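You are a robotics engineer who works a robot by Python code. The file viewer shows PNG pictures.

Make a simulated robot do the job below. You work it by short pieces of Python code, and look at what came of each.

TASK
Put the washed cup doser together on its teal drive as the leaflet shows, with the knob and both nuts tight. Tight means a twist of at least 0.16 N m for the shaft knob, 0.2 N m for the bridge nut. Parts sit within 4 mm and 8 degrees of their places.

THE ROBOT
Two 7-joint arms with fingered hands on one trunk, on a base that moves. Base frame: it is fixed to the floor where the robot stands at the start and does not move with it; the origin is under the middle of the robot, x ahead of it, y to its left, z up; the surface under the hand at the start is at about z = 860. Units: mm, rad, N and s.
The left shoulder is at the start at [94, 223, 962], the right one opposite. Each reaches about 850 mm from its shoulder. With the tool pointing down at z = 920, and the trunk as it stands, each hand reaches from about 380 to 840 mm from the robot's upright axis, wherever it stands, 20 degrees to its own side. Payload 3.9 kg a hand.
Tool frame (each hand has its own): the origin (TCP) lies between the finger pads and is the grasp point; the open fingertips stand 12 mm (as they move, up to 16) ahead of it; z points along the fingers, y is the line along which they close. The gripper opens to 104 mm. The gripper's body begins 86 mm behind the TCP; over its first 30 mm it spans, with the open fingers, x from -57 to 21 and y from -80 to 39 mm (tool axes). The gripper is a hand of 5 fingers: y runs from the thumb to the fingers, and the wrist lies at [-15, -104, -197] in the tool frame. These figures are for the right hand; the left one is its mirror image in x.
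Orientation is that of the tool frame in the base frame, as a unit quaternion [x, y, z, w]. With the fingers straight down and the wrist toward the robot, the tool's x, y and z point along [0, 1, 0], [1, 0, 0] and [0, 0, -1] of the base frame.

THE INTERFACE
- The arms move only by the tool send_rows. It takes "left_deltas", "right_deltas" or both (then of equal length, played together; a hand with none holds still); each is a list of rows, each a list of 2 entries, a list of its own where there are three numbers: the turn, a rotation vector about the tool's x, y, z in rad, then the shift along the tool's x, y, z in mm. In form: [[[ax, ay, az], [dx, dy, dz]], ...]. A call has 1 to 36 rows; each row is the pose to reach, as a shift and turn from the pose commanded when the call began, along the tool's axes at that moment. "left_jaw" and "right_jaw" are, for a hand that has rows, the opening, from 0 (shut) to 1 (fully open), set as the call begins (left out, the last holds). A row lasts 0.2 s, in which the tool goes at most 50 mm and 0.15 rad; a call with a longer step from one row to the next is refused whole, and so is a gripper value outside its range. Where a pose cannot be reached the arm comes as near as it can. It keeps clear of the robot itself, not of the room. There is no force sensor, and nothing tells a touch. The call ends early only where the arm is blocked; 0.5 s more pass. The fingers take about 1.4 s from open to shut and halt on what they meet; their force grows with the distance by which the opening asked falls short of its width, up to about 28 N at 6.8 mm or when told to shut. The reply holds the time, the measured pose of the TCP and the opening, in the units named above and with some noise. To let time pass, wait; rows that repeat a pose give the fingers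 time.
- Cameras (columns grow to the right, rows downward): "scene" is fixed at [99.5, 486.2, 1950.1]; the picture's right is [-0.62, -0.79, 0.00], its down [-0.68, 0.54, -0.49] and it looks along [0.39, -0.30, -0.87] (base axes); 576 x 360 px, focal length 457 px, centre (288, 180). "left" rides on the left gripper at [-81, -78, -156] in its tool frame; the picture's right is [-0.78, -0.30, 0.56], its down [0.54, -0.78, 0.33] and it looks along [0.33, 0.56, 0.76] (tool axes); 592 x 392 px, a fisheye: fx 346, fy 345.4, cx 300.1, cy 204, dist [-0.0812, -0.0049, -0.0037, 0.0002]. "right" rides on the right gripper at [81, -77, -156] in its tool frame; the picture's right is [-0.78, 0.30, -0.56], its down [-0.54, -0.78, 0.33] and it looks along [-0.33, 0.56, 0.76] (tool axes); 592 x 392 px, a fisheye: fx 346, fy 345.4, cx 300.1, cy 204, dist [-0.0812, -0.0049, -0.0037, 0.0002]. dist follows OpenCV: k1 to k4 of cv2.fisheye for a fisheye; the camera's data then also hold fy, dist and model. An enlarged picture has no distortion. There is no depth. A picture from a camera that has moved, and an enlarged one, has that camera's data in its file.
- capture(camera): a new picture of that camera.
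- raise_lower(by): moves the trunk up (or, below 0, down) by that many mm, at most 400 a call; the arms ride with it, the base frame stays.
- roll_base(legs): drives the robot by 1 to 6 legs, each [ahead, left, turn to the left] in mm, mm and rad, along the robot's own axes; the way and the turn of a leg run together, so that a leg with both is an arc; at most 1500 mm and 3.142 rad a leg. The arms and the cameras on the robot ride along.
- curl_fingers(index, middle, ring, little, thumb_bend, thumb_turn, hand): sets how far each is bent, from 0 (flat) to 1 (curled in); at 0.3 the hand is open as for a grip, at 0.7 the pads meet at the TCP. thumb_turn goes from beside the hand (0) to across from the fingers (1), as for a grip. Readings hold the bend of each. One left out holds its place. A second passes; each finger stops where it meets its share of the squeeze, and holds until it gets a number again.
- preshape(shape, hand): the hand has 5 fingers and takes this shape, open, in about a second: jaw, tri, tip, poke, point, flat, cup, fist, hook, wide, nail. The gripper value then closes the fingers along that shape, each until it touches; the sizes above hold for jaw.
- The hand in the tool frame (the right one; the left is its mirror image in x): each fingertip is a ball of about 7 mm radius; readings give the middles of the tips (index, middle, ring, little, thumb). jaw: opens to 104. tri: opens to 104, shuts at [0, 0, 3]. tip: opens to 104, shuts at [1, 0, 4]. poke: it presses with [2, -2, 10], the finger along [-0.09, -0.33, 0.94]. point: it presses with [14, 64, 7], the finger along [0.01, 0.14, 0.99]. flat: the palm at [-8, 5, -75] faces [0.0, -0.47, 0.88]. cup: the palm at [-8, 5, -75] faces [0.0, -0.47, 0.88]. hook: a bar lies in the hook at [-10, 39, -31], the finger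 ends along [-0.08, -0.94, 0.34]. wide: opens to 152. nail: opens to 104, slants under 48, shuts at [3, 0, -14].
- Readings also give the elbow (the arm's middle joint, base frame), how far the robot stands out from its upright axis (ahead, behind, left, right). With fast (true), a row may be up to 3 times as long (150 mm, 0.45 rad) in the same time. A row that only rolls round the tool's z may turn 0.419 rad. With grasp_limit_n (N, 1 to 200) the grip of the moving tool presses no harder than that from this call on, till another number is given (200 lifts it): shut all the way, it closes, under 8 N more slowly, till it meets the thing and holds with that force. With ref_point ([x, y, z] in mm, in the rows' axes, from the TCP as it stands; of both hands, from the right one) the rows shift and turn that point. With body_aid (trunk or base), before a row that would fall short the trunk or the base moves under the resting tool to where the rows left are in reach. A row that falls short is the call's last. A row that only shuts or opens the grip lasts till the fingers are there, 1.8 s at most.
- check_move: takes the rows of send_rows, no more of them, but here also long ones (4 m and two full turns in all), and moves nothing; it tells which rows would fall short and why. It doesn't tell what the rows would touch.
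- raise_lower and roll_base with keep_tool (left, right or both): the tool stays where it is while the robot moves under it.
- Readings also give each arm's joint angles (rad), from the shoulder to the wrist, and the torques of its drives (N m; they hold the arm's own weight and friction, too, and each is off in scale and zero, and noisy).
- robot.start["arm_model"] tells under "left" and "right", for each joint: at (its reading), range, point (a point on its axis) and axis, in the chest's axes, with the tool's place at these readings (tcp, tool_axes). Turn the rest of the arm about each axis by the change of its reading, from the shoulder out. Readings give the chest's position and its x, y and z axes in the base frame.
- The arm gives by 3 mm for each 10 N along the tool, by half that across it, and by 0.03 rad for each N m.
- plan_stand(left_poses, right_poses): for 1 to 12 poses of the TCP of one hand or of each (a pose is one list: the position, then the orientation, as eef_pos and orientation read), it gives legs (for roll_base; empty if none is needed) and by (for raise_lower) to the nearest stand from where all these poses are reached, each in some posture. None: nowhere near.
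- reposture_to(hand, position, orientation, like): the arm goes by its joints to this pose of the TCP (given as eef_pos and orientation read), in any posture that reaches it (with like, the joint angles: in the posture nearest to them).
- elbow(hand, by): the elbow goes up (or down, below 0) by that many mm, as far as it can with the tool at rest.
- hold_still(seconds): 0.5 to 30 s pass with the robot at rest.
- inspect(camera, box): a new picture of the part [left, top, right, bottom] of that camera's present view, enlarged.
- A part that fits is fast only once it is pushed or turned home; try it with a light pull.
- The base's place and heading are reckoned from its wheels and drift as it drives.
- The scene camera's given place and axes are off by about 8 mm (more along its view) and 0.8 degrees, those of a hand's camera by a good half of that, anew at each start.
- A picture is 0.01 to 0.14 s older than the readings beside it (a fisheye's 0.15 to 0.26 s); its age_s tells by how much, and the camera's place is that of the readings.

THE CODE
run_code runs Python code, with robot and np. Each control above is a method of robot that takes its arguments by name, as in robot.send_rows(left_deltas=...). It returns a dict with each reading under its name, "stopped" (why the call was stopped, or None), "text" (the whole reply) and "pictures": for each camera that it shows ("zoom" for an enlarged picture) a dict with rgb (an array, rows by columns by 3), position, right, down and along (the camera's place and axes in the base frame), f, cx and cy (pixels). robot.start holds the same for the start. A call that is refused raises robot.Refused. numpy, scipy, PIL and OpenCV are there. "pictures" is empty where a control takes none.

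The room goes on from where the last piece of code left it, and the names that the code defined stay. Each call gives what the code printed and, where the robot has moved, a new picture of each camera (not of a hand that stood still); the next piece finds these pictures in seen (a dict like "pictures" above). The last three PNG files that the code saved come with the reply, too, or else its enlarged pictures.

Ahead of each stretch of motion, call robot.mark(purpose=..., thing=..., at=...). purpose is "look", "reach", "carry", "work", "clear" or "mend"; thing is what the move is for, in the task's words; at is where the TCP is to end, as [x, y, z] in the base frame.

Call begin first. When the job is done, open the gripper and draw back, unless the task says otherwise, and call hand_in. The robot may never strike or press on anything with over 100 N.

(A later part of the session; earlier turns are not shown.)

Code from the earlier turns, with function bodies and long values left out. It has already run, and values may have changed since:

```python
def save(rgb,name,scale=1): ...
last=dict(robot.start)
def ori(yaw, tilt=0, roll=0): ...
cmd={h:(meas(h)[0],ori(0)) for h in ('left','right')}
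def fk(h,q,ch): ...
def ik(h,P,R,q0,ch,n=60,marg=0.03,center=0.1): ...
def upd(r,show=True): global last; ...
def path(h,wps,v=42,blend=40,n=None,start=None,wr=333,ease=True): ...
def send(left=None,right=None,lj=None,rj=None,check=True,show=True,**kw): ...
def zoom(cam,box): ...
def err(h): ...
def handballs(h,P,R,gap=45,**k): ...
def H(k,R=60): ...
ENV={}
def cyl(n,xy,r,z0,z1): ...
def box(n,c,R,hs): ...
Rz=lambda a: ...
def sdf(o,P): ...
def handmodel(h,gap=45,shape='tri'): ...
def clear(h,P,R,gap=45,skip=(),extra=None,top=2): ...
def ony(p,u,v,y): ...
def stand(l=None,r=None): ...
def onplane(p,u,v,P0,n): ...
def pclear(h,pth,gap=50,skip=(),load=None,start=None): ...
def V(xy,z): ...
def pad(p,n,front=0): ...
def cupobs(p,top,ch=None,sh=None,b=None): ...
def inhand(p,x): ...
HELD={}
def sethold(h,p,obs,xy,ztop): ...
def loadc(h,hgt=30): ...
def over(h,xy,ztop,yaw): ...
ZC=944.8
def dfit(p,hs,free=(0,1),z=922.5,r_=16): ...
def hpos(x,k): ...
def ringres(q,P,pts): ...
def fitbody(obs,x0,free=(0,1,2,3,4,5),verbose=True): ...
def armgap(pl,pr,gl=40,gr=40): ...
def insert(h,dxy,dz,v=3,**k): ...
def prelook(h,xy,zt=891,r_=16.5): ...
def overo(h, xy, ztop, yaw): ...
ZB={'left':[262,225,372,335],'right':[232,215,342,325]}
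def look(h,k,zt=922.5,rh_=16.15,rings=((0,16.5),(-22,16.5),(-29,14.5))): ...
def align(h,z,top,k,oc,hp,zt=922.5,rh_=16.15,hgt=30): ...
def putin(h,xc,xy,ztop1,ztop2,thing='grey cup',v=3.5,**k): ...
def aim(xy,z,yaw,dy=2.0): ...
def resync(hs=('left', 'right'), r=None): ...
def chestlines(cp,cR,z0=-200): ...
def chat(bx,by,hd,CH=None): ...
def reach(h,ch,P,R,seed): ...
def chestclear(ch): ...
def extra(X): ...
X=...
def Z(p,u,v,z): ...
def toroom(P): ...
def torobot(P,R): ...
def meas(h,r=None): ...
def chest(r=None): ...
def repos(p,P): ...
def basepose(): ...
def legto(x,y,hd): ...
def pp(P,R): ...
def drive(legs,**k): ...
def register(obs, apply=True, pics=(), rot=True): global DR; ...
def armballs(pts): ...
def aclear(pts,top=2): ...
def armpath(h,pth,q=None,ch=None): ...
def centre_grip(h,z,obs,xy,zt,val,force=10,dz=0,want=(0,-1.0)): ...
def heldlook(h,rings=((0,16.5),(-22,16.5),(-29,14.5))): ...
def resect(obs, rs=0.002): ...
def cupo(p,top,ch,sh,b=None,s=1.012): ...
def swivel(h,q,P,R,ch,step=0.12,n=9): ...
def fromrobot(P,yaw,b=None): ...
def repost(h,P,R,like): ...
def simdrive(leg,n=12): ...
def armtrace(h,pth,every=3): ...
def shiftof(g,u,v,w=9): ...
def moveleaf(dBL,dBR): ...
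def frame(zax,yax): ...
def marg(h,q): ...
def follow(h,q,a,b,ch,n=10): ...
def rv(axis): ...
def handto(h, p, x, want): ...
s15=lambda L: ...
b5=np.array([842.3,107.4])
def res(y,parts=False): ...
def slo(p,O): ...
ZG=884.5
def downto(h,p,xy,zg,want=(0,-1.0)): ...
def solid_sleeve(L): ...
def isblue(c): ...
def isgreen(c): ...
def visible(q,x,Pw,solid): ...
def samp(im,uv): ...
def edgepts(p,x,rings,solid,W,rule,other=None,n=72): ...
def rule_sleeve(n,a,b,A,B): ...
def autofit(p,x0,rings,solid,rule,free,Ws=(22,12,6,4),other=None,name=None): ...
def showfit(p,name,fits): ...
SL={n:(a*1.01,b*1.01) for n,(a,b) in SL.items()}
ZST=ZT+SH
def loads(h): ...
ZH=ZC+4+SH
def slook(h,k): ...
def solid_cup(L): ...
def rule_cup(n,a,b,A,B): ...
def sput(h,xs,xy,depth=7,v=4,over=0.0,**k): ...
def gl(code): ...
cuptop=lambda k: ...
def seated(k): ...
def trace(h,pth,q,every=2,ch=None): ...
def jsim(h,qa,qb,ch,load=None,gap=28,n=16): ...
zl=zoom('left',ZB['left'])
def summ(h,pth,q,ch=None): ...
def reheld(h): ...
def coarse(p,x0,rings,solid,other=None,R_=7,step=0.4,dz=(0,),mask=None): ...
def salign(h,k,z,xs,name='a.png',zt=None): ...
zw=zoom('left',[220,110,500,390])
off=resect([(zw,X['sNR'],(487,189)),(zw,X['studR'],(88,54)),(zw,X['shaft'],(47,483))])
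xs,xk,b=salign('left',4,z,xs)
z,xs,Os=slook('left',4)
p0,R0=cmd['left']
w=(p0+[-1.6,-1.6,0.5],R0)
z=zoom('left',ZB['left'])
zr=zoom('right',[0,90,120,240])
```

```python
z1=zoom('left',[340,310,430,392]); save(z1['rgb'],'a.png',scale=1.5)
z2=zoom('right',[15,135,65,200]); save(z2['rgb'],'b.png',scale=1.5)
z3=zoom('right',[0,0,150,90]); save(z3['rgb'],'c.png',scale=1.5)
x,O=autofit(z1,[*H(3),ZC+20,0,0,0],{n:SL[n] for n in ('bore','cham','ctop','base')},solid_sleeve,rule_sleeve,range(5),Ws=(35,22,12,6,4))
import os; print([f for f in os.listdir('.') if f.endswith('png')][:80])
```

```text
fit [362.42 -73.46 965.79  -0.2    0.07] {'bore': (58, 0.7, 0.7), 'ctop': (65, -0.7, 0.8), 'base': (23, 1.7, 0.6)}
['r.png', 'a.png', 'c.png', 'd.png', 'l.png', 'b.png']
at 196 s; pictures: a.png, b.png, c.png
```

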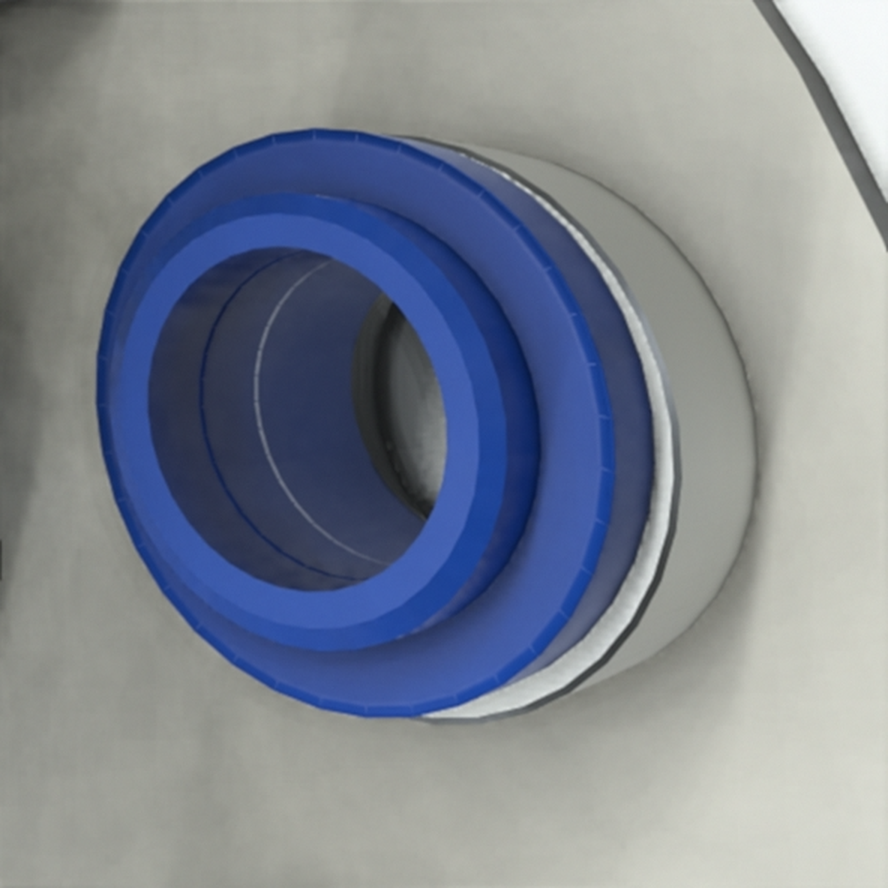

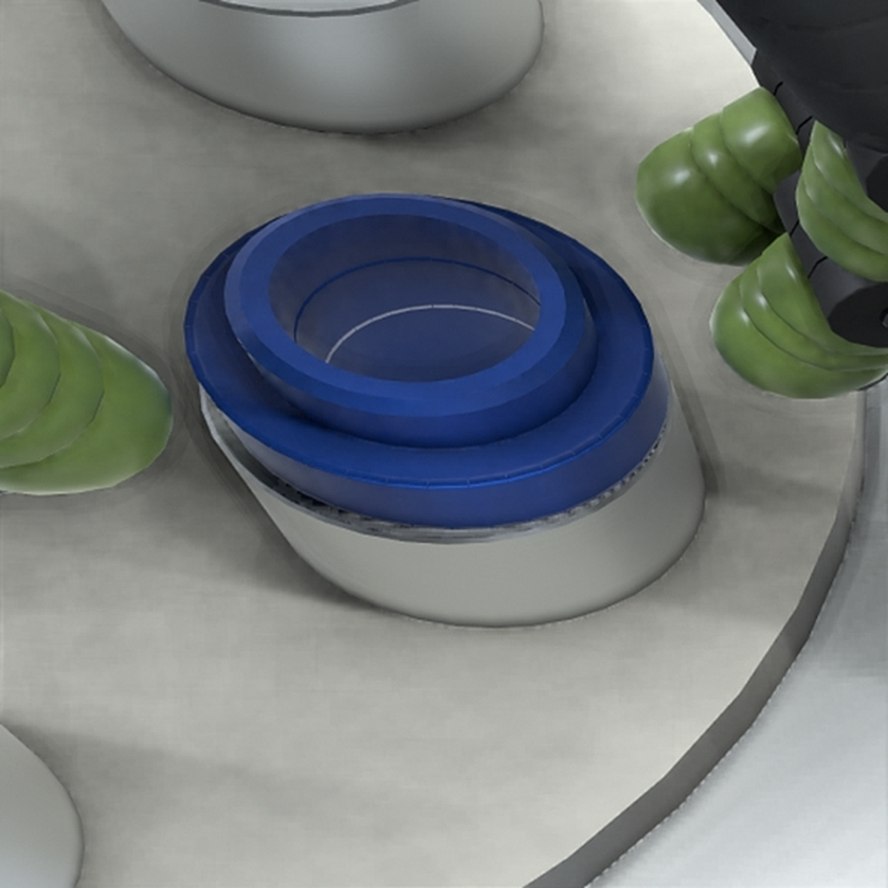

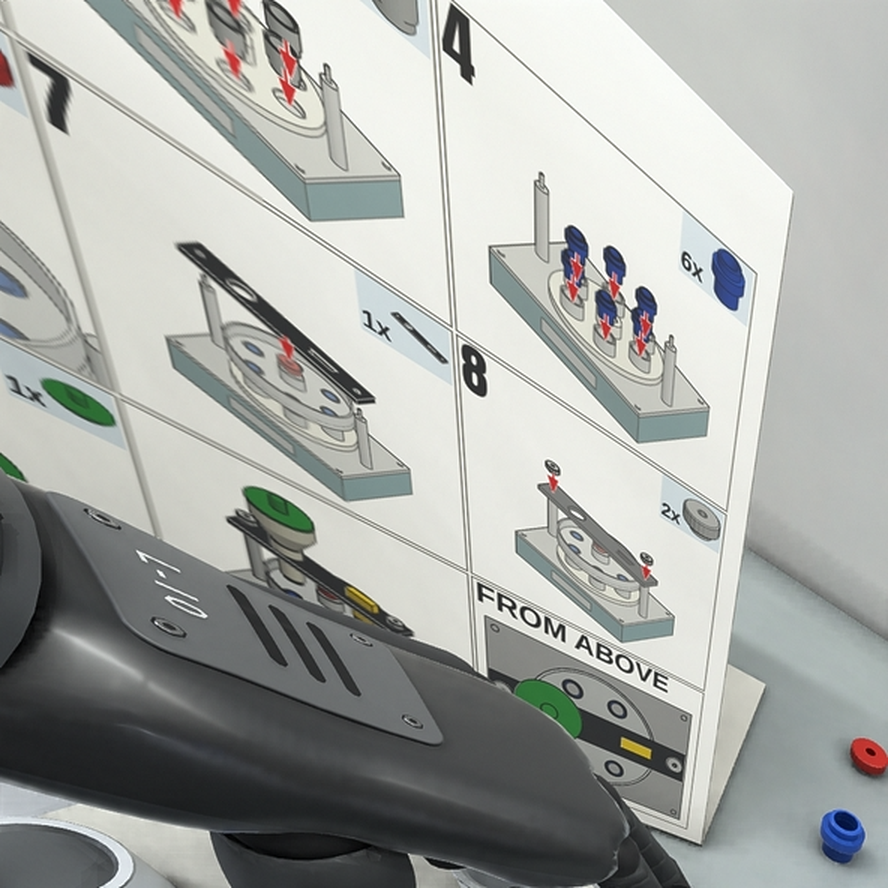

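```python
seated(4); ch=chest()
zl0=zl
for yaw in (-95,-100,-105,-110):
    g=aim(b5,ZG,yaw,1.0); print(yaw,clear('left',*g,46,skip=('b5','table'),top=3),clear('left',g[0]+[0,0,30],g[1],46,skip=('b5','table'),top=3))
    q1,e,pts=ik('left',*g,[2.0,1.3,-1.8,1.3,2.1,-1.1,-0.9],ch,n=40,center=0)
    for q,pts in sorted(swivel('left',q1,*g,ch,step=0.1,n=12),key=lambda a:a[0][0])[::2]: print('   ',q.round(2),pts[3].round(),aclear(pts,2))
```

```text
-95 [(12.4, 'strutL'), (19.9, 'leaf'), (41.8, 'foot')] [(5.2, 'leaf'), (26.3, 'strutL'), (47.8, 'wall')]
    [ 0.84  0.92 -0.05  1.36  1.33 -1.65 -0.74] [662. 382. 940.] [(16, 'leaf'), (24, 'table')]
    [ 0.86  0.75  0.16  1.36  1.1  -1.83 -0.81] [652. 340. 913.] [(-3, 'table'), (-2, 'leaf')]
    [ 0.89  1.07 -0.3   1.36  1.53 -1.49 -0.72] [670. 414. 974.] [(20, 'leaf'), (41, 'funnel')]
    [ 1.02  1.19 -0.59  1.36  1.69 -1.35 -0.72] [ 675.  432. 1008.] [(21, 'leaf'), (35, 'funnel')]
    [ 1.21  1.26 -0.89  1.36  1.81 -1.25 -0.74] [ 677.  441. 1035.] [(20, 'leaf'), (40, 'funnel')]
    [ 1.43  1.3  -1.2   1.36  1.91 -1.17 -0.77] [ 678.  445. 1057.] [(17, 'leaf'), (46, 'wall')]
    [ 1.66  1.31 -1.5   1.36  2.   -1.11 -0.79] [ 678.  446. 1076.] [(14, 'leaf'), (46, 'wall')]
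    [ 1.89  1.3  -1.81  1.36  2.09 -1.05 -0.83] [ 677.  446. 1094.] [(11, 'leaf'), (46, 'wall')]
    [ 2.12  1.28 -2.11  1.36  2.2  -0.99 -0.87] [ 677.  443. 1114.] [(7, 'leaf'), (46, 'wall')]
    [ 2.32  1.23 -2.41  1.36  2.34 -0.92 -0.94] [ 675.  438. 1137.] [(2, 'leaf'), (46, 'wall')]
-100 [(21.5, 'strutL'), (27.0, 'leaf'), (38.9, 'wall')] [(12.3, 'leaf'), (32.4, 'strutL'), (38.9, 'wall')]
    [ 0.88  0.88 -0.04  1.31  1.32 -1.72 -0.84] [663. 369. 938.] [(14, 'leaf'), (22, 'table')]
    [ 0.89  0.96 -0.16  1.31  1.42 -1.64 -0.83] [668. 387. 954.] [(19, 'leaf'), (37, 'wall')]
    [ 0.92  1.03 -0.28  1.31  1.52 -1.56 -0.82] [671. 402. 970.] [(22, 'leaf'), (37, 'wall')]
    [ 1.04  1.15 -0.57  1.31  1.7  -1.42 -0.82] [ 676.  422. 1003.] [(22, 'leaf'), (36, 'funnel')]
    [ 1.21  1.23 -0.87  1.31  1.83 -1.31 -0.84] [ 679.  432. 1031.] [(21, 'leaf'), (37, 'wall')]
    [ 1.42  1.27 -1.18  1.31  1.94 -1.23 -0.87] [ 680.  437. 1054.] [(19, 'leaf'), (37, 'wall')]
    [ 1.65  1.28 -1.48  1.31  2.04 -1.16 -0.9 ] [ 680.  439. 1074.] [(17, 'leaf'), (37, 'wall')]
    [ 1.87  1.28 -1.79  1.31  2.14 -1.1  -0.94] [ 680.  438. 1093.] [(14, 'leaf'), (37, 'wall')]
    [ 2.09  1.25 -2.09  1.31  2.26 -1.04 -0.99] [ 679.  436. 1114.] [(10, 'leaf'), (37, 'wall')]
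    [ 2.29  1.2  -2.39  1.31  2.41 -0.98 -1.06] [ 677.  429. 1138.] [(4, 'leaf'), (37, 'wall')]
-105 [(30.2, 'wall'), (30.5, 'strutL'), (34.6, 'leaf')] [(19.9, 'leaf'), (30.2, 'wall'), (39.4, 'strutL')]
    [ 0.92  0.85 -0.02  1.26  1.3  -1.79 -0.94] [664. 356. 938.] [(9, 'leaf'), (22, 'table')]
    [ 0.93  0.92 -0.14  1.26  1.41 -1.71 -0.92] [669. 374. 952.] [(16, 'leaf'), (28, 'wall')]
    [ 0.95  0.99 -0.27  1.26  1.51 -1.63 -0.92] [673. 389. 968.] [(20, 'leaf'), (28, 'wall')]
    [ 1.06  1.11 -0.55  1.26  1.7  -1.49 -0.92] [678. 411. 999.] [(23, 'leaf'), (28, 'wall')]
    [ 1.22  1.19 -0.85  1.26  1.84 -1.38 -0.94] [ 681.  422. 1028.] [(21, 'leaf'), (28, 'wall')]
    [ 1.42  1.24 -1.16  1.26  1.97 -1.29 -0.97] [ 682.  428. 1052.] [(19, 'leaf'), (28, 'wall')]
    [ 1.64  1.26 -1.46  1.26  2.07 -1.23 -1.01] [ 683.  430. 1073.] [(16, 'leaf'), (28, 'wall')]
    [ 1.86  1.25 -1.77  1.26  2.18 -1.16 -1.05] [ 683.  430. 1093.] [(13, 'leaf'), (28, 'wall')]
    [ 2.07  1.23 -2.08  1.26  2.31 -1.1  -1.1 ] [ 682.  427. 1114.] [(8, 'leaf'), (28, 'wall')]
    [ 2.25  1.18 -2.37  1.26  2.46 -1.04 -1.18] [ 680.  420. 1138.] [(2, 'leaf'), (28, 'wall')]
-110 [(21.7, 'wall'), (34.6, 'foot'), (39.0, 'strutL')] [(21.7, 'wall'), (28.0, 'leaf'), (47.4, 'strutL')]
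    [ 0.96  0.81 -0.    1.21  1.27 -1.85 -1.04] [666. 343. 940.] [(0, 'leaf'), (20, 'wall')]
    [ 0.96  0.89 -0.12  1.21  1.39 -1.78 -1.02] [670. 360. 952.] [(11, 'leaf'), (20, 'wall')]
    [ 0.98  0.96 -0.25  1.21  1.5  -1.7  -1.01] [674. 376. 966.] [(18, 'leaf'), (20, 'wall')]
    [ 1.08  1.08 -0.53  1.21  1.69 -1.56 -1.01] [680. 399. 996.] [(20, 'wall'), (22, 'leaf')]
    [ 1.23  1.16 -0.83  1.21  1.85 -1.45 -1.04] [ 683.  412. 1025.] [(20, 'wall'), (22, 'leaf')]
    [ 1.42  1.21 -1.14  1.21  1.98 -1.36 -1.07] [ 685.  418. 1049.] [(19, 'leaf'), (20, 'wall')]
    [ 1.63  1.23 -1.45  1.21  2.1  -1.29 -1.11] [ 685.  421. 1071.] [(16, 'leaf'), (20, 'wall')]
    [ 1.84  1.23 -1.76  1.21  2.22 -1.23 -1.15] [ 685.  421. 1092.] [(12, 'leaf'), (20, 'wall')]
    [ 2.04  1.2  -2.06  1.21  2.35 -1.16 -1.21] [ 684.  418. 1114.] [(7, 'leaf'), (20, 'wall')]
    [ 2.22  1.15 -2.36  1.21  2.51 -1.1  -1.28] [ 682.  411. 1139.] [(-1, 'leaf'), (20, 'wall')]
    [ 2.31  1.1  -2.53  1.21  2.63 -1.07 -1.35] [ 680.  404. 1155.] [(-5, 'leaf'), (20, 'wall')]
at 196 s; pictures: none, as the robot has not moved
```

```python
q0=np.array(last['left_joint angles']); p0,R0=cmd['left']
g5=aim(b5,ZG,-105,1.0); hv=(g5[0]+[0,0,27],g5[1])
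def way(z1,z2,yw,y1=355):
    return path('left',[(p0+[0,0,55],R0),(V((480,-70),1050),ori(-57)),(V((590,130),z1),ori(-62)),(V((655,y1),z2),ori(yw)),(V((835,y1),z2),ori(min(yw,-80))),(V((868,280),930),ori(-98)),(V((858,200),915),ori(-103)),hv],blend=35,v=48)
for z1,z2,yw in ((1066,1062,-65),(1066,1062,-85),(1040,1000,-65),(1010,985,-70),(1010,985,-88),(1090,1100,-70)):
    p_=way(z1,z2,yw); print(z1,z2,yw,summ('left',p_,q0)); pclear('left',p_,46,skip=('s4','sc4','c4','b5','table','postR','studR','sc3','s3','shaft','hub'))
trace('left',way(1066,1062,-65),q0)
```

```text
1066 1062 -65 (array([ 2.05,  1.24, -1.95,  1.26,  2.24, -1.18, -1.04]), array([ 681.,  429., 1113.]), 0, (5, 'leaf', 25), np.float64(1.9))
left 26 rows, clear [(18.9, 'c3', 0), (21.4, 'leaf', 25), (27.4, 'wall', 22), (32.9, 'disc', 0)]
1066 1062 -85 (array([ 2.01,  1.24, -1.91,  1.26,  2.22, -1.19, -1.04]), array([ 682.,  429., 1110.]), 0, (6, 'leaf', 25), np.float64(1.91))
left 26 rows, clear [(18.9, 'c3', 0), (21.4, 'leaf', 25), (27.4, 'wall', 22), (32.9, 'disc', 0)]
1040 1000 -65 (array([ 2.09,  1.23, -2.02,  1.26,  2.27, -1.17, -1.06]), array([ 681.,  429., 1118.]), 0, (5, 'leaf', 24), np.float64(1.73))
left 25 rows, clear [(8.3, 'funnel', 16), (14.5, 'leaf', 13), (18.9, 'c3', 0), (27.4, 'wall', 21)]
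1010 985 -70 (array([ 2.08,  1.23, -2.  ,  1.26,  2.26, -1.17, -1.05]), array([ 681.,  429., 1116.]), 0, (5, 'leaf', 24), np.float64(1.67))
left 25 rows, clear [(3.6, 'funnel', 16), (8.1, 'leaf', 13), (18.8, 'c3', 0), (27.4, 'wall', 21)]
1010 985 -88 (array([ 2.05,  1.24, -1.96,  1.26,  2.24, -1.18, -1.04]), array([ 681.,  429., 1113.]), 0, (5, 'leaf', 24), np.float64(1.71))
left 25 rows, clear [(1.6, 'funnel', 16), (10.7, 'leaf', 12), (18.8, 'c3', 0), (27.4, 'wall', 21)]
1090 1100 -70 (array([ 1.99,  1.25, -1.87,  1.26,  2.21, -1.2 , -1.03]), array([ 682.,  430., 1107.]), 0, (6, 'leaf', 25), np.float64(1.98))
left 26 rows, clear [(19.0, 'c3', 0), (21.4, 'leaf', 25), (27.3, 'wall', 22), (33.1, 'disc', 0)]
0 [ 411. -108.  977.] [ 2.1  0.3 -1.7  2.1  1.3 -1.5  1.7] 0 [ 615.  163. 1206.] [(99, 'leaf')]
2 [ 449.  -87. 1035.] [ 2.2  0.5 -1.6  2.   1.4 -1.5  1.5] 0 [ 633.  210. 1224.] [(98, 'leaf')]
4 [ 507.  -21. 1054.] [ 2.3  0.8 -1.5  2.2  1.5 -1.5  1.3] 0 [ 666.  298. 1209.] [(69, 'leaf')]
6 [ 551.   60. 1060.] [ 2.3  1.1 -1.5  2.3  1.6 -1.5  1.1] 0 [ 676.  399. 1173.] [(98, 'leaf')]
8 [ 593.  142. 1065.] [ 2.3  1.4 -1.4  2.3  1.7 -1.6  0.8] 0 [ 655.  491. 1122.] [(124, 'funnel')]
10 [ 619.  230. 1064.] [ 2.4  1.7 -1.4  2.3  1.8 -1.7  0.5] 0 [ 611.  558. 1063.] [(128, 'b1')]
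12 [ 645.  319. 1063.] [ 2.4  1.9 -1.3  2.2  1.9 -1.9  0.2] 0 [ 567.  591. 1014.] [(90, 'lidknob')]
14 [ 719.  355. 1062.] [ 2.4  1.9 -1.4  1.9  1.8 -1.9 -0.2] 0 [ 570.  589. 1017.] [(92, 'lidknob')]
16 [ 811.  355. 1061.] [ 2.4  1.8 -1.5  1.5  1.8 -1.8 -0.6] 0 [ 605.  563. 1054.] [(121, 'lidknob')]
18 [852. 317. 995.] [ 2.3  1.7 -1.7  1.4  1.9 -1.6 -0.9] 0 [ 620.  548. 1068.] [(66, 'wall')]
20 [865. 260. 928.] [ 2.2  1.6 -1.9  1.3  2.1 -1.4 -1.1] 0 [ 641.  519. 1084.] [(29, 'wall')]
22 [853. 170. 914.] [ 2.1  1.4 -1.9  1.3  2.2 -1.3 -1.1] 0 [ 667.  471. 1103.] [(25, 'wall')]
24 [844. 116. 912.] [ 2.1  1.3 -2.   1.3  2.2 -1.2 -1. ] 0 [ 680.  436. 1112.] [(11, 'leaf')]
25 [842. 106. 912.] [ 2.   1.2 -2.   1.3  2.2 -1.2 -1. ] 0 [ 681.  429. 1113.] [(5, 'leaf')]
at 196 s; pictures: none, as the robot has not moved
```

```python
ST=(V((857,182),915),ori(-103))
pl=path('left',[(p0+[0,0,55],R0),(V((480,-70),1050),ori(-57)),(V((590,130),1066),ori(-62)),(V((655,358),1062),ori(-70)),(V((835,358),1058),ori(-82)),(V((868,280),932),ori(-98)),ST],blend=35,v=46)
print(summ('left',pl,q0)); pclear('left',pl,44,skip=('s4','sc4','c4','b5','table'))
robot.mark(purpose='reach',thing='blue sleeve',at=g5[0].tolist())
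r=send(left=pl,lj=0.45)
pts=fk('left',last['left_joint angles'],chest())[2]; print(pts[3],aclear(pts))
zl=zoom('left',[250,90,380,220]); x5,O=autofit(zl,[*b5,ZST,0,0,0],SL,solid_sleeve,rule_sleeve,(0,1),Ws=(30,15,6,4)); showfit(zl,'a.png',[(x5,O,SL,(0,255,255))])
```

```text
(array([ 2.09,  1.4 , -1.93,  1.27,  2.2 , -1.28, -1.1 ]), array([ 665.,  477., 1100.]), 0, (23, 'wall', 24), np.float64(1.89))
left 25 rows, clear [(11.9, 'postR', 0), (14.2, 'sc3', 0), (15.3, 's3', 0), (17.9, 'studR', 0)]
clock 202.4 stopped None base [166.2, 240.9, -0.906] chest [174.4, 234.8, 1080.5]
left [857.65 182.35 916.1 ] err [0.65 0.35 1.1 ] [ 0.03  0.23 -0.1 ] gap 45.3 q [ 1.78  1.41 -1.53  1.29  2.1  -1.34 -1.05]
right [ 322.05 -300.35 1075.2 ] err [ 2.05 -0.35  0.2 ] [-0.22  0.13  0.03] gap 44.4 q [ 2.05  0.93 -1.41  1.74  1.62 -1.36  0.39]
[ 667.09  480.81 1081.62] [(25, 'wall'), (55, 'leaf')]
fit [841.34 106.97 896.45   0.     0.  ] {'bore': (34, -0.2, 0.2), 'cham': (14, 1.2, 0.6), 'base': (18, 1.2, 0.5), 'ctop': (16, -0.1, 0.9), 'cbot': (11, -1.1, 0.6), 'bot': (28, -0.0, 0.6)}
at 202 s; pictures: scene, left, a.png
```

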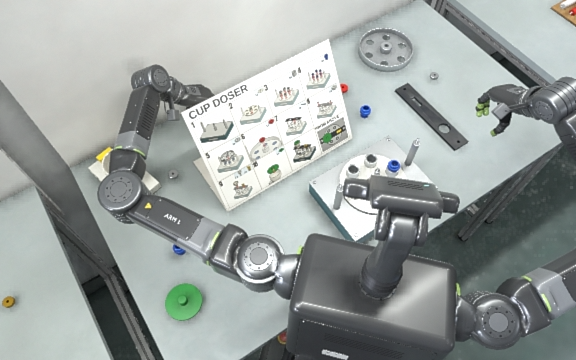

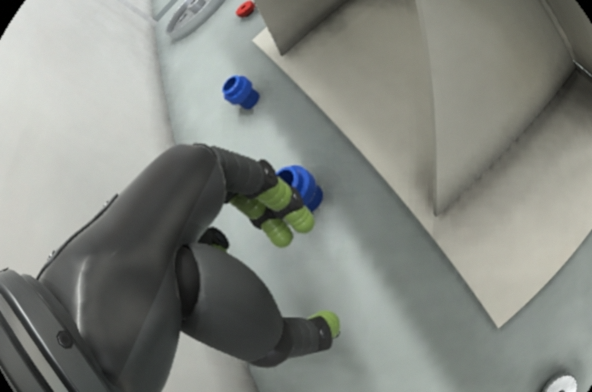

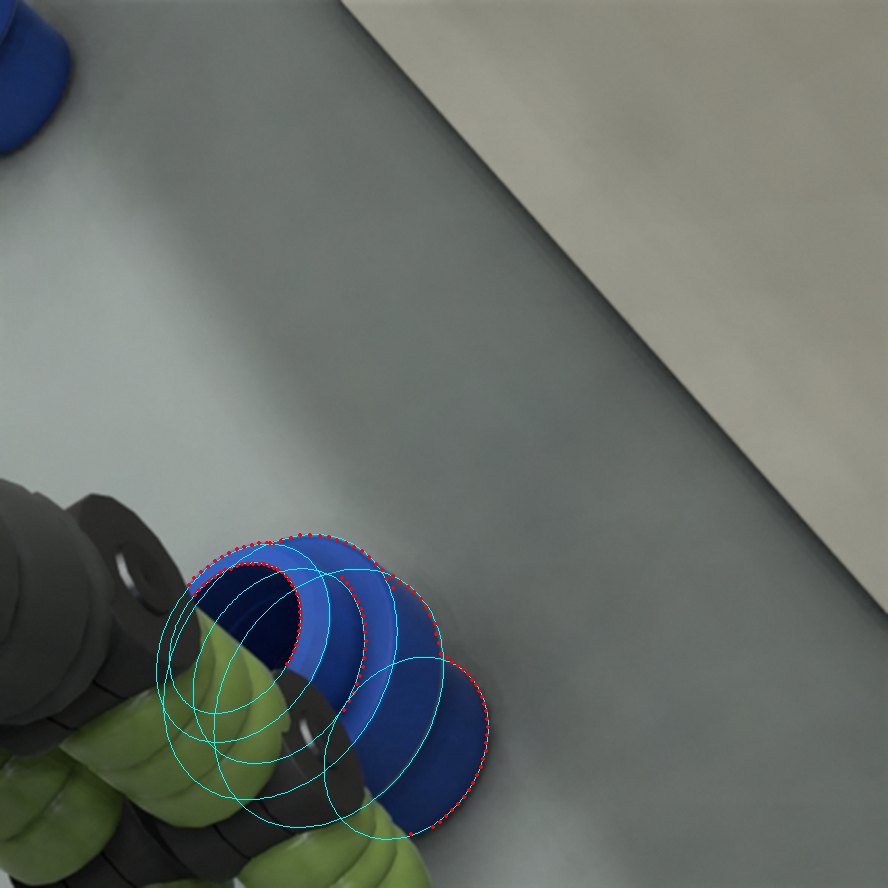

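```python
R=ori(-105); e=zl['tcp']-cmd['left'][0]; print(e)
G=V(x5,ZG)+R.apply([0,1,0])-e*0.5
pl=path('left',[(G+[0,0,30],R),(G,R)],blend=8,v=22)
print(summ('left',pl,last['left_joint angles'])); pclear('left',pl,45,skip=('table',))
r=send(left=pl)
def gcheck(h,name='a.png'):
    p=zoom(h,ZB[h]); c=p['tcp']+cmd[h][1].apply([0,-1,0]); x,O=autofit(p,[*c[:2],ZST,0,0,0],SL,solid_sleeve,rule_sleeve,(0,1,2),Ws=(40,25,12,6,4)); showfit(p,name,[(x,O,SL,(0,255,255))])
    print('in hand',inhand(p,x)[0]); return p,x
zl,x5=gcheck('left')
```

```text
[0.52 0.25 0.43]
(array([ 1.71,  1.26, -1.56,  1.28,  2.1 , -1.2 , -1.  ]), array([ 685.,  433., 1077.]), 0, (12, 'leaf', 4), np.float64(1.33))
left 8 rows, clear [(4.2, 'b5', 5), (20.5, 'leaf', 3), (25.7, 'wall', 0), (29.2, 'strutL', 7)]
clock 204.2 stopped None base [166.2, 240.9, -0.906] chest [176.5, 231.4, 1077.3]
left [841.02 105.99 884.4 ] err [0.2  0.11 0.11] [-0.11  0.02 -0.18] gap 45.3 q [ 1.8   1.27 -1.65  1.29  2.13 -1.2  -1.  ]
right [ 321.94 -300.55 1075.1 ] err [ 1.94 -0.55  0.1 ] [-0.16  0.04  0.03] gap 44.4 q [ 2.07  0.93 -1.4   1.74  1.62 -1.38  0.39]
fit [840.36 108.49 893.45   0.     0.  ] {'bore': (72, 0.1, 0.2), 'cham': (23, 1.2, 0.4), 'base': (28, 1.4, 0.5), 'ctop': (37, -0.6, 1.0), 'cbot': (15, -1.3, 0.8), 'bot': (32, -0.2, 0.5)}
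in hand [-1.04 -2.86 -9.47]
at 204 s; pictures: scene, left, a.png
```

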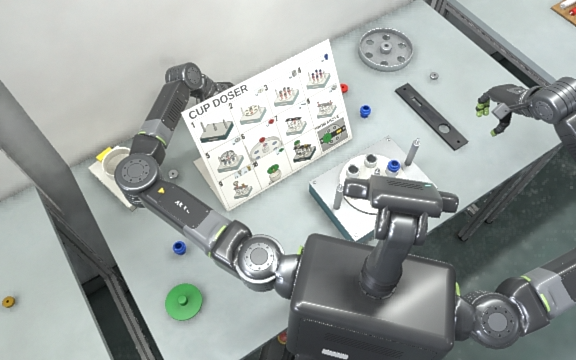

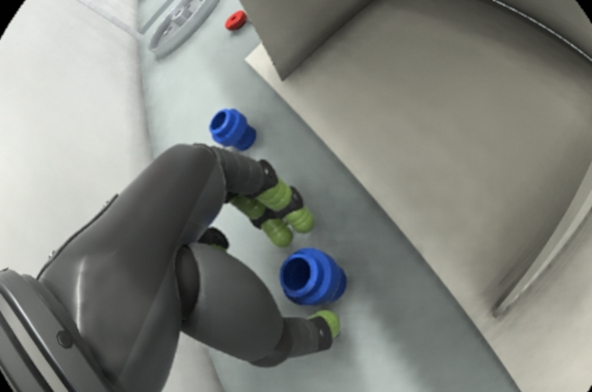

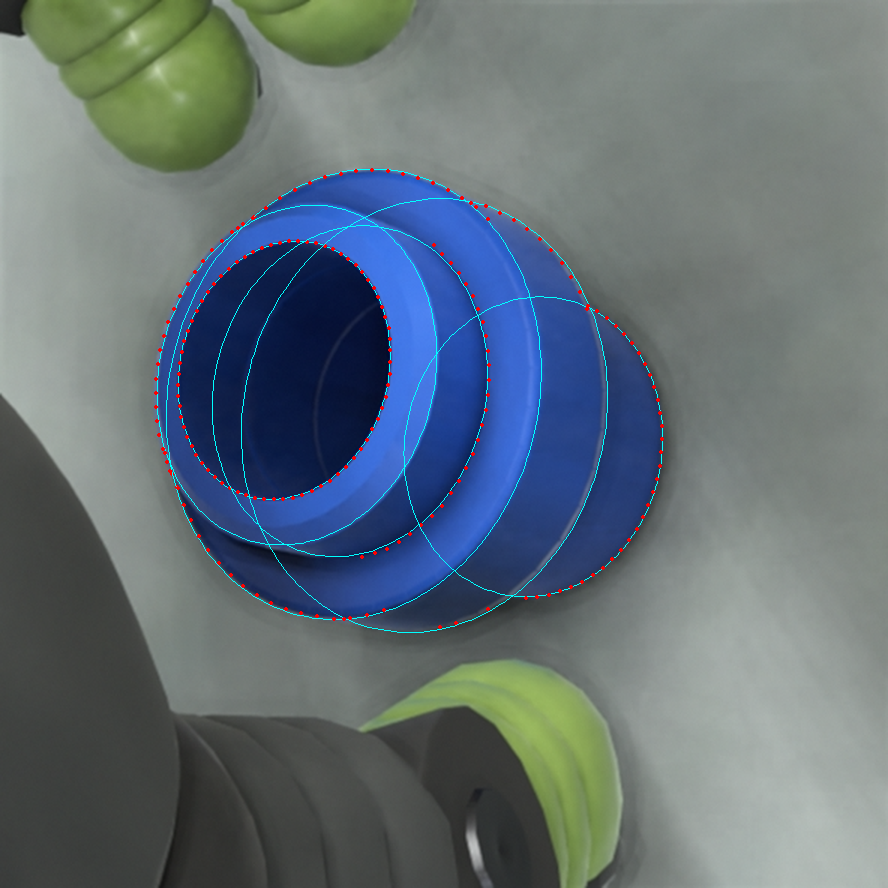

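```python
def sgrip(h,p,x,want=(0,-0.5,-12.5),val=0.205):
    d=p['Rt'].apply(inhand(p,x)[0]-want); w=(cmd[h][0]+d,cmd[h][1]); print('shift',d)
    r=send(**{h:[w]*4,('lj' if h=='left' else 'rj'):val},grasp_limit_n=14,check=False,show=False); print(r[h+'_finger_gap'],r[h+'_fingertips'])
    HELD[h]=(np.array([0,0.5,-12.5]),np.array([0,0,-1.])); p=reheld(h); save(p['rgb'],'a.png'); return p
zl=sgrip('left',zl,x5)
del ENV['b5']
p0,R0=cmd['left']; q0=np.array(last['left_joint angles'])
w=overo('left',H(5),ZH,-58)
A=(V((595,130),1068),ori(-60))
pl=path('left',[(p0+[0,0,26],R0),(V((857,182),915),ori(-103)),(V((868,280),935),ori(-98)),(V((835,358),1058),ori(-82)),(V((655,358),1062),ori(-70)),A],blend=[10,35,35,35,35,35],v=46)
pclear('left',pl,28,skip=('table',),load=loads('left')); qA=trace('left',pl,q0,3)
p2=path('left',[(V((500,-40),1050),ori(-58)),(w[0]+[0,0,30],w[1]),w],blend=40,v=36,start=A); print(summ('left',p2,qA))
```

```text
shift [-0.38  2.55 -3.04]
28.1 [[-9.2, 19.6, 4.2], [7.2, 21.3, 2.9], [25.3, -7.1, -57.9], [35.9, -7.7, -64.5], [-1.3, -19.5, 2.4]]
fit [839.57 106.81 896.08   0.51  -0.65] {'bore': (72, 0.0, 0.3), 'cham': (23, 0.2, 1.9), 'base': (28, 1.1, 0.7), 'ctop': (22, -1.0, 0.9), 'cbot': (12, -1.6, 0.8), 'bot': (26, 0.2, 0.3)}
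left (array([ -0.09,   2.02, -14.47]), array([-0.01,  0.01, -1.  ]))
left 19 rows, clear [(22.9, 'leaf', 1), (26.9, 'wall', 2), (29.6, 'strutL', 0), (42.6, 'funnel', 7)]
0 [840. 108. 897.] [ 1.8  1.3 -1.6  1.3  2.1 -1.2 -1. ] 0 [ 685.  436. 1083.] [(15, 'leaf')]
3 [861. 220. 923.] [ 1.9  1.5 -1.6  1.3  2.1 -1.4 -1.1] 0 [ 657.  501. 1080.] [(26, 'wall')]
6 [851. 321. 999.] [ 2.   1.7 -1.4  1.4  2.  -1.6 -0.9] 0 [ 621.  552. 1069.] [(66, 'wall')]
9 [ 762.  358. 1060.] [ 2.2  1.9 -1.2  1.7  1.9 -1.8 -0.4] 0 [ 579.  591. 1044.] [(109, 'lidknob')]
12 [ 645.  322. 1063.] [ 2.2  2.  -1.1  2.2  2.  -1.8  0.1] 0 [ 553.  607. 1028.] [(97, 'lidknob')]
15 [ 611.  191. 1066.] [ 2.1  1.6 -1.1  2.3  1.8 -1.7  0.6] 0 [ 638.  529. 1087.] [(127, 'funnel')]
18 [ 595.  130. 1068.] [ 2.1  1.3 -1.1  2.3  1.7 -1.7  0.9] 0 [ 673.  463. 1114.] [(102, 'funnel')]
(array([ 1.92,  0.52, -1.46,  2.15,  1.19, -1.62,  1.52]), array([ 663.,  198., 1137.]), 0, (26, 'leaf', 4), np.float64(1.69))
at 206 s; pictures: scene, left, a.png
```

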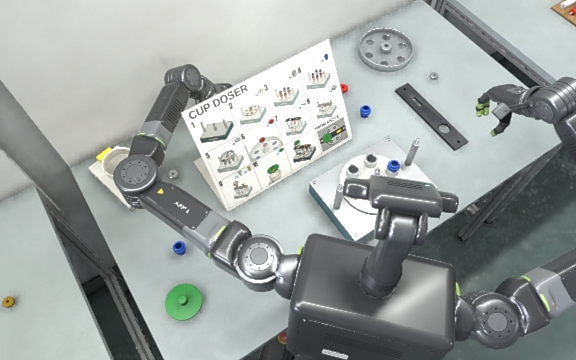

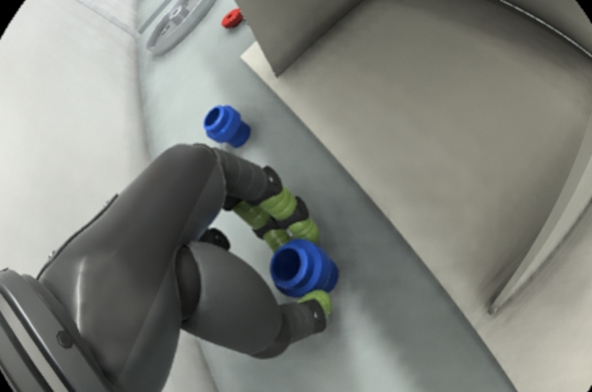

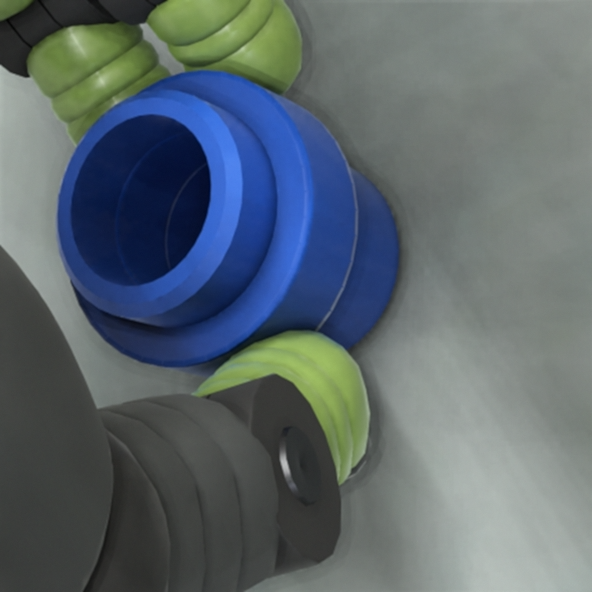

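```python
robot.mark(purpose='carry',thing='blue sleeve',at=w[0].tolist())
r=send(left=pl); zl=reheld('left'); save(zl['rgb'],'a.png')
w=overo('left',H(5),ZH,-58); qA=np.array(last['left_joint angles'])
for zz,rl in ((1050,0),(1100,0),(1090,15)):
    p2=path('left',[(V((540,30),zz+10),ori(-59,0,rl)),(V((480,-60),zz),ori(-58,0,rl)),(w[0]+[0,0,30],w[1]),w],blend=40,v=36); print(summ('left',p2,qA))
```

```text
clock 210.4 stopped None base [166.2, 240.9, -0.906] chest [173.5, 233.9, 1080.7]
left [ 595.11  130.61 1066.9 ] err [ 0.11  0.61 -1.1 ] [ 0.    0.   -0.34] gap 26.4 q [ 1.95  1.33 -1.    2.33  1.67 -1.7   0.87]
right [ 320.93 -302.44 1074.2 ] err [ 0.93 -2.44 -0.8 ] [-0.16  0.04  0.03] gap 44.4 q [ 2.05  0.93 -1.41  1.74  1.62 -1.36  0.39]
fit [ 595.73  129.39 1077.5     1.77   -0.56] {'bore': (69, -0.1, 0.2), 'cham': (15, 1.3, 0.6), 'base': (24, 1.0, 0.6), 'ctop': (21, -0.7, 1.1), 'cbot': (10, -2.1, 0.8), 'bot': (27, 0.1, 0.4)}
left (array([ -0.45,   1.57, -11.15]), array([-0.02,  0.02, -1.  ]))
(array([ 1.83,  0.52, -1.37,  2.15,  1.14, -1.67,  1.48]), array([ 663.,  198., 1117.]), 0, (15, 'leaf', 4), np.float64(1.76))
(array([ 1.84,  0.52, -1.38,  2.15,  1.14, -1.66,  1.48]), array([ 663.,  199., 1120.]), 0, (17, 'leaf', 12), np.float64(1.82))
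(array([ 1.82,  0.52, -1.36,  2.15,  1.13, -1.68,  1.47]), array([ 663.,  197., 1113.]), 0, (14, 'leaf', 11), np.float64(1.98))
at 210 s; pictures: scene, left, a.png
```

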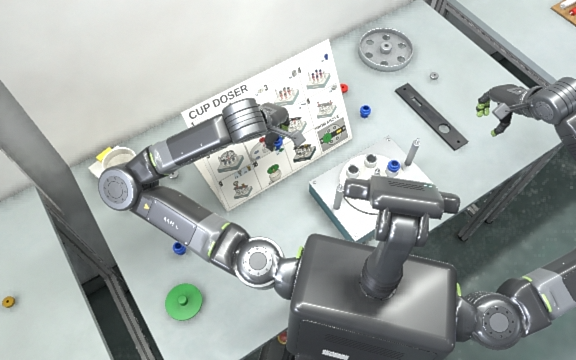

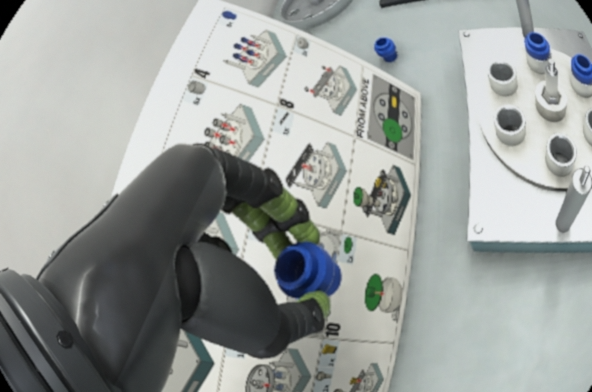

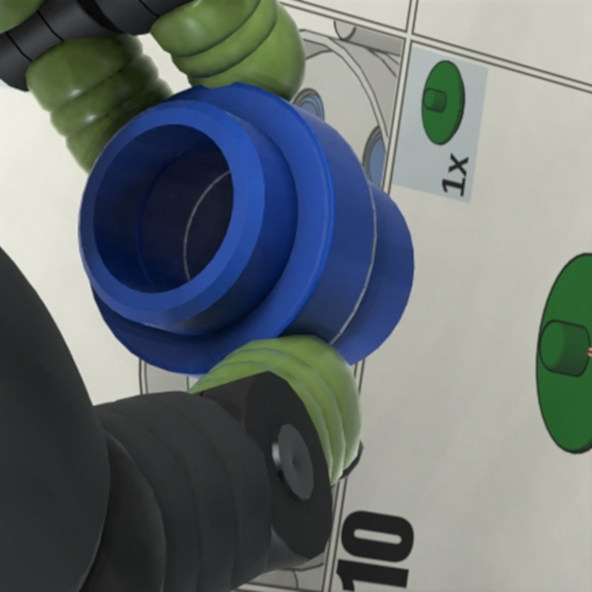

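```python
r=upd(robot.elbow(hand='left',by=32),False); qA=np.array(last['left_joint angles']); print(qA,err('left'))
zl=reheld('left'); w=overo('left',H(5),ZH,-58)
p2=path('left',[(V((500,-40),1050),ori(-58)),(w[0]+[0,0,30],w[1]),w],blend=40,v=36); s_=summ('left',p2,qA); print(s_)
pclear('left',p2,27,skip=('c5',),load=loads('left'))
if s_[3][0]>35:
    r=send(left=p2); z,xs,Os=slook('left',5); xs,xk,b=salign('left',5,z,xs)
```

```text
[ 2.48  1.36 -1.59  2.33  1.72 -1.56  0.86] [-0.29  0.72 -1.1 ]
fit [ 594.85  128.88 1077.34    1.7    -0.31] {'bore': (67, -0.1, 0.3), 'cham': (15, 1.2, 0.5), 'base': (22, 0.8, 0.4), 'ctop': (22, -0.9, 1.2), 'cbot': (9, -1.0, 1.7), 'bot': (27, 0.0, 0.3)}
left (array([ -0.58,   1.53, -11.21]), array([-0.02,  0.02, -1.  ]))
(array([ 2.21,  0.52, -1.77,  2.15,  1.29, -1.33,  1.6 ]), array([ 643.,  224., 1215.]), 0, (85, 'leaf', 10), np.float64(1.55))
left 11 rows, clear [(18.2, 'shaft', 10), (23.8, 'disc', 10), (27.5, 'hub', 10), (32.2, 'sc4', 9)]
clock 215.2 stopped None base [166.2, 240.9, -0.906] chest [173.5, 232.3, 1078.6]
left [463.85 -82.01 974.3 ] err [-0.06 -1.39  1.3 ] [ 0.24 -0.12  0.05] gap 26.0 q [ 2.26  0.51 -1.8   2.15  1.32 -1.31  1.61]
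right [ 318.32 -303.02 1074.9 ] err [-1.68 -3.02 -0.1 ] [-0.16  0.04  0.03] gap 44.4 q [ 2.06  0.93 -1.4   1.74  1.62 -1.37  0.39]
fit [464.41 -83.59 983.92  -0.8    1.35] {'bore': (72, -0.0, 0.2), 'cham': (15, 0.9, 1.1), 'base': (17, 0.8, 1.2), 'ctop': (20, -0.7, 1.4), 'cbot': (12, -1.1, 1.3), 'bot': (27, 0.1, 0.6)}
in hand (array([ -0.39,   1.3 , -10.96]), array([ 0.01,  0.02, -1.  ]))
fit [464.42 -83.59 983.91  -0.8    1.36] {'bore': (72, -0.0, 0.2), 'cham': (15, 0.9, 1.1), 'base': (17, 0.8, 1.2), 'ctop': (20, -0.7, 1.4), 'cbot': (12, -1.0, 1.3), 'bot': (27, 0.1, 0.6)}
coarse [ 2.25  2.6  -0.2   0.  ]
fit [467.07 -81.85 944.8    0.     0.  ] {'out': (23, 0.2, 1.4), 'ch': (11, 0.5, 1.2), 'sh': (35, -0.8, 1.8)}
bottom [463.58 -84.09 948.48] cup [467.07 -81.85] corr [3.5  2.24] gap 3.7 | cup by size [467.75 -82.   943.36] corr [4.17 2.09]
at 215 s; pictures: scene, left, a.png
```

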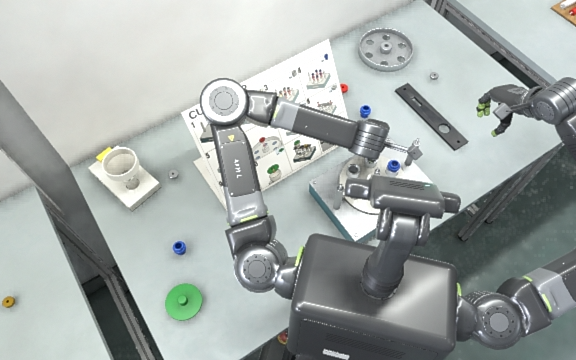

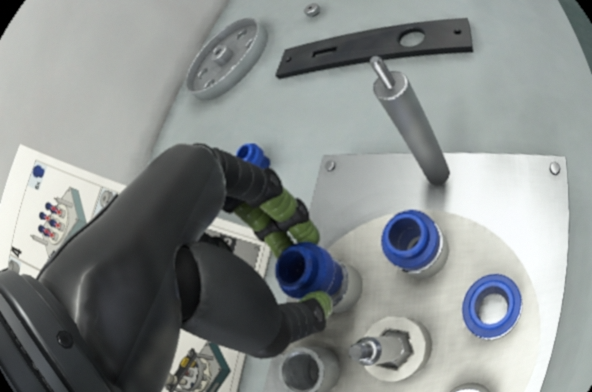

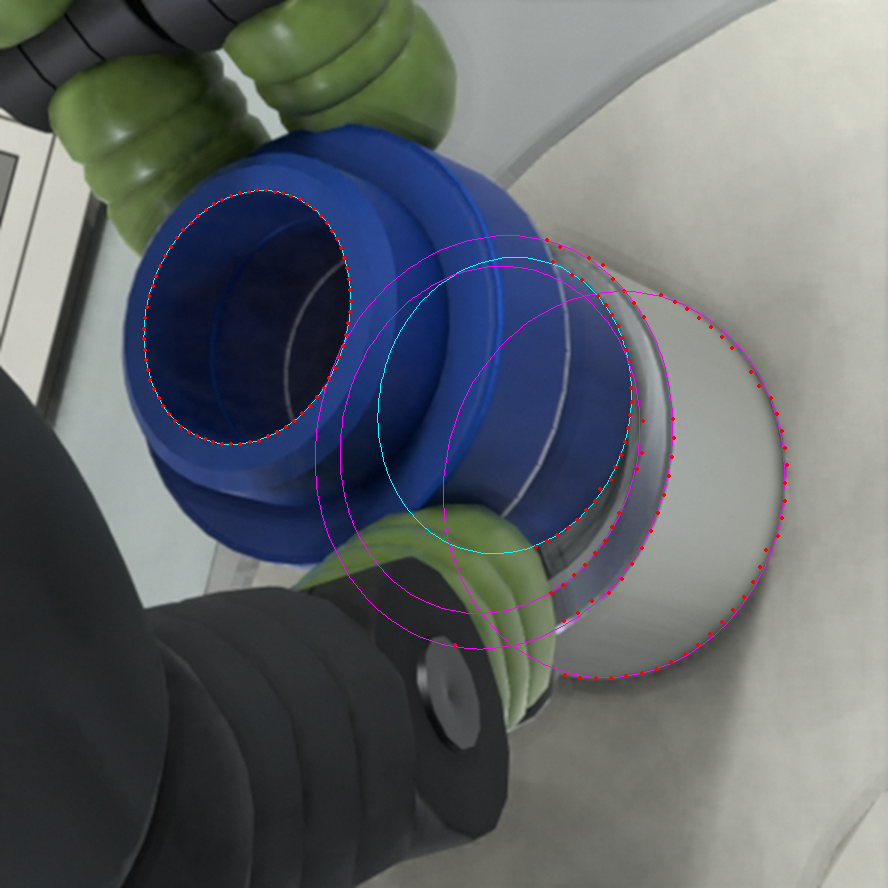

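```python
r=sput('left',xs,b[:2]+[3.3,1.9],depth=6.5)
z,xs,Os=slook('left',5); save(z['rgb'],'a.png')
```

```text
clock 216.3 stopped None base [166.2, 240.9, -0.906] chest [173.5, 232.3, 1078.6]
left [466.86 -80.74 963.3 ] err [ 0.23 -1.68  0.43] [-0.14  0.17 -0.05] gap 26.1 q [ 2.24  0.51 -1.82  2.17  1.29 -1.32  1.62]
right [ 318.32 -303.02 1074.9 ] err [-1.68 -3.02 -0.1 ] [-0.16  0.04  0.03] gap 44.4 q [ 2.06  0.93 -1.4   1.74  1.62 -1.37  0.39]
fit [467.22 -80.67 972.65  -1.56   0.65] {'bore': (71, -0.0, 0.6), 'cham': (17, 0.6, 1.2), 'base': (16, 1.8, 0.7), 'ctop': (19, -0.2, 1.8), 'cbot': (19, -1.7, 1.6), 'bot': (7, -0.1, 1.4)}
in hand (array([  0.33,   1.64, -10.17]), array([ 0.03,  0.  , -1.  ]))
at 216 s; pictures: scene, left, a.png
```

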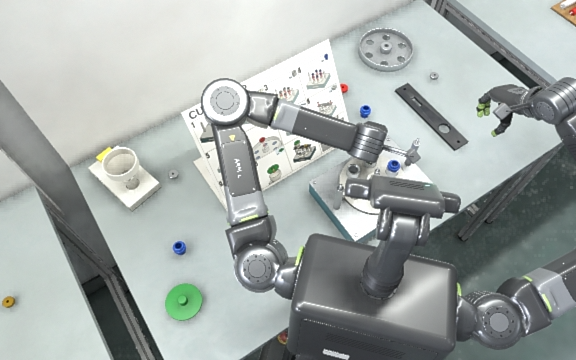

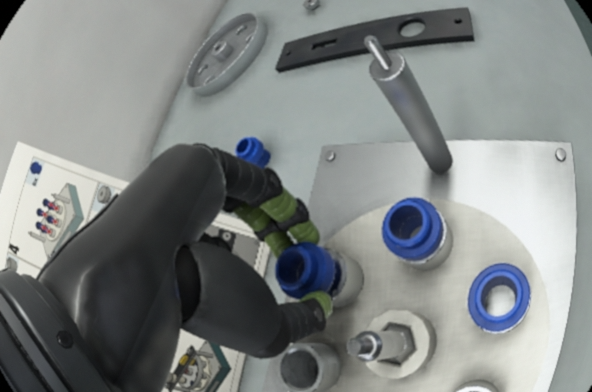

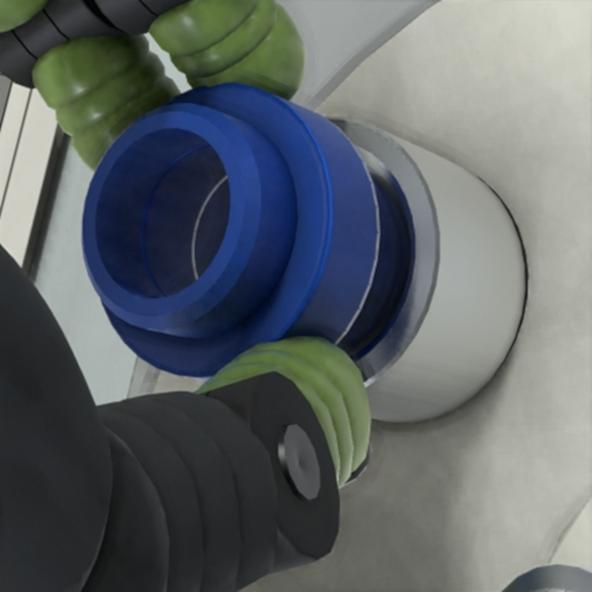

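```python
seated(5); ch=chest(); p0,R0=cmd['left']; q0=np.array(last['left_joint angles']); b1=X['b1'][:2]
for yaw in (-60,-80,-100,-120):
    g=aim(b1,ZG,yaw,1.0)
    p_=path('left',[(p0+[0,0,55],R0),(V((520,30),1055),ori(-62)),(V((580,170),1060),ori(-68)),(V((600,360),990),ori((yaw-70)/2)),(g[0]+[0,0,50],g[1]),g],blend=35,v=46)
    s_=summ('left',p_,q0); print(yaw,s_); pclear('left',p_,45,skip=('table','s5','sc5','c5','b1','shaft'))
    w=overo('left',H(0),ZH,-58)
    p2=path('left',[(g[0]+[0,0,50],g[1]),(V((600,360),990),ori((yaw-70)/2)),(V((580,170),1060),ori(-68)),(V((510,20),1050),ori(-60)),(w[0]+[0,0,30],w[1]),w],blend=35,v=46,start=g)
    print('  back',summ('left',p2,s_[0]))
    if yaw==-100: trace('left',p_,q0)
```

```text
-60 (array([ 2.58,  2.54, -1.45,  2.34,  1.71, -1.98, -0.28]), array([427., 596., 879.]), 49, (-37, 'table', 17), np.float64(1.98))
left 18 rows, clear [(20.5, 'hub', 0), (21.0, 'c0', 0), (34.7, 'disc', 0), (50.9, 'sc4', 1)]
  back (array([ 2.18,  0.68, -1.67,  2.36,  1.3 , -1.44,  1.62]), array([ 667.,  266., 1193.]), 39, (-33, 'table', 0), np.float64(1.98))
-80 (array([ 2.52,  2.54, -1.5 ,  2.23,  1.84, -1.98, -0.62]), array([421., 603., 888.]), 35, (-28, 'table', 17), np.float64(1.98))
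left 18 rows, clear [(20.5, 'hub', 0), (21.0, 'c0', 0), (34.7, 'disc', 0), (50.9, 'sc4', 1)]
  back (array([ 2.11,  0.68, -1.6 ,  2.36,  1.28, -1.5 ,  1.61]), array([ 671.,  261., 1178.]), 25, (-24, 'table', 0), np.float64(1.98))
-100 (array([ 2.42,  2.54, -1.56,  2.17,  1.96, -1.98, -0.95]), array([411., 616., 906.]), 14, (-8, 'table', 17), np.float64(1.98))
left 18 rows, clear [(20.5, 'hub', 0), (21.0, 'c0', 0), (34.7, 'disc', 0), (50.9, 'sc4', 1)]
  back (array([ 2.  ,  0.68, -1.49,  2.36,  1.26, -1.58,  1.58]), array([ 677.,  253., 1153.]), 5, (-3, 'table', 0), np.float64(1.98))
0 [467. -79. 978.] [ 2.3  0.5 -1.8  2.1  1.3 -1.3  1.6] 0 [ 638.  225. 1227.] [(97, 'leaf')]
2 [ 484.  -43. 1030.] [ 2.4  0.7 -1.7  2.2  1.5 -1.4  1.4] 0 [ 647.  279. 1239.] [(101, 'leaf')]
4 [ 521.   32. 1053.] [ 2.5  1.  -1.7  2.3  1.6 -1.4  1.2] 0 [ 665.  373. 1213.] [(104, 'leaf')]
6 [ 555.  111. 1058.] [ 2.5  1.3 -1.6  2.4  1.7 -1.5  0.9] 0 [ 661.  464. 1155.] [(141, 'funnel')]
8 [ 582.  192. 1051.] [ 2.6  1.6 -1.6  2.4  1.9 -1.6  0.6] 0 [ 631.  536. 1078.] [(131, 'b1')]
10 [ 591.  273. 1022.] [ 2.6  2.  -1.5  2.4  2.  -1.8  0.2] 0 [576. 579. 992.] [(75, 'lidknob')]
12 [598. 353. 991.] [ 2.7  2.2 -1.5  2.3  2.  -2.  -0.2] 0 [521. 590. 928.] [(12, 'table')]
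14 [592. 424. 942.] [ 2.4  2.5 -1.4  2.2  2.1 -2.  -0.8] 0 [431. 623. 924.] [(11, 'table')]
16 [591. 438. 893.] [ 2.4  2.5 -1.5  2.2  2.  -2.  -0.9] 9 [409. 618. 908.] [(-5, 'table')]
17 [591. 438. 884.] [ 2.4  2.5 -1.6  2.2  2.  -2.  -0.9] 14 [411. 616. 906.] [(-8, 'table')]
-120 (array([ 2.25,  2.49, -1.61,  2.14,  2.06, -1.95, -1.27]), array([411., 637., 946.]), 0, (20, 'table', 12), np.float64(1.98))
left 18 rows, clear [(20.8, 'hub', 0), (21.2, 'c0', 0), (35.0, 'disc', 0), (51.7, 's4', 1)]
  back (array([ 1.84,  0.66, -1.32,  2.36,  1.21, -1.71,  1.54]), array([ 680.,  240., 1116.]), 0, (3, 'leaf', 16), np.float64(1.97))
at 216 s; pictures: none, as the robot has not moved
```

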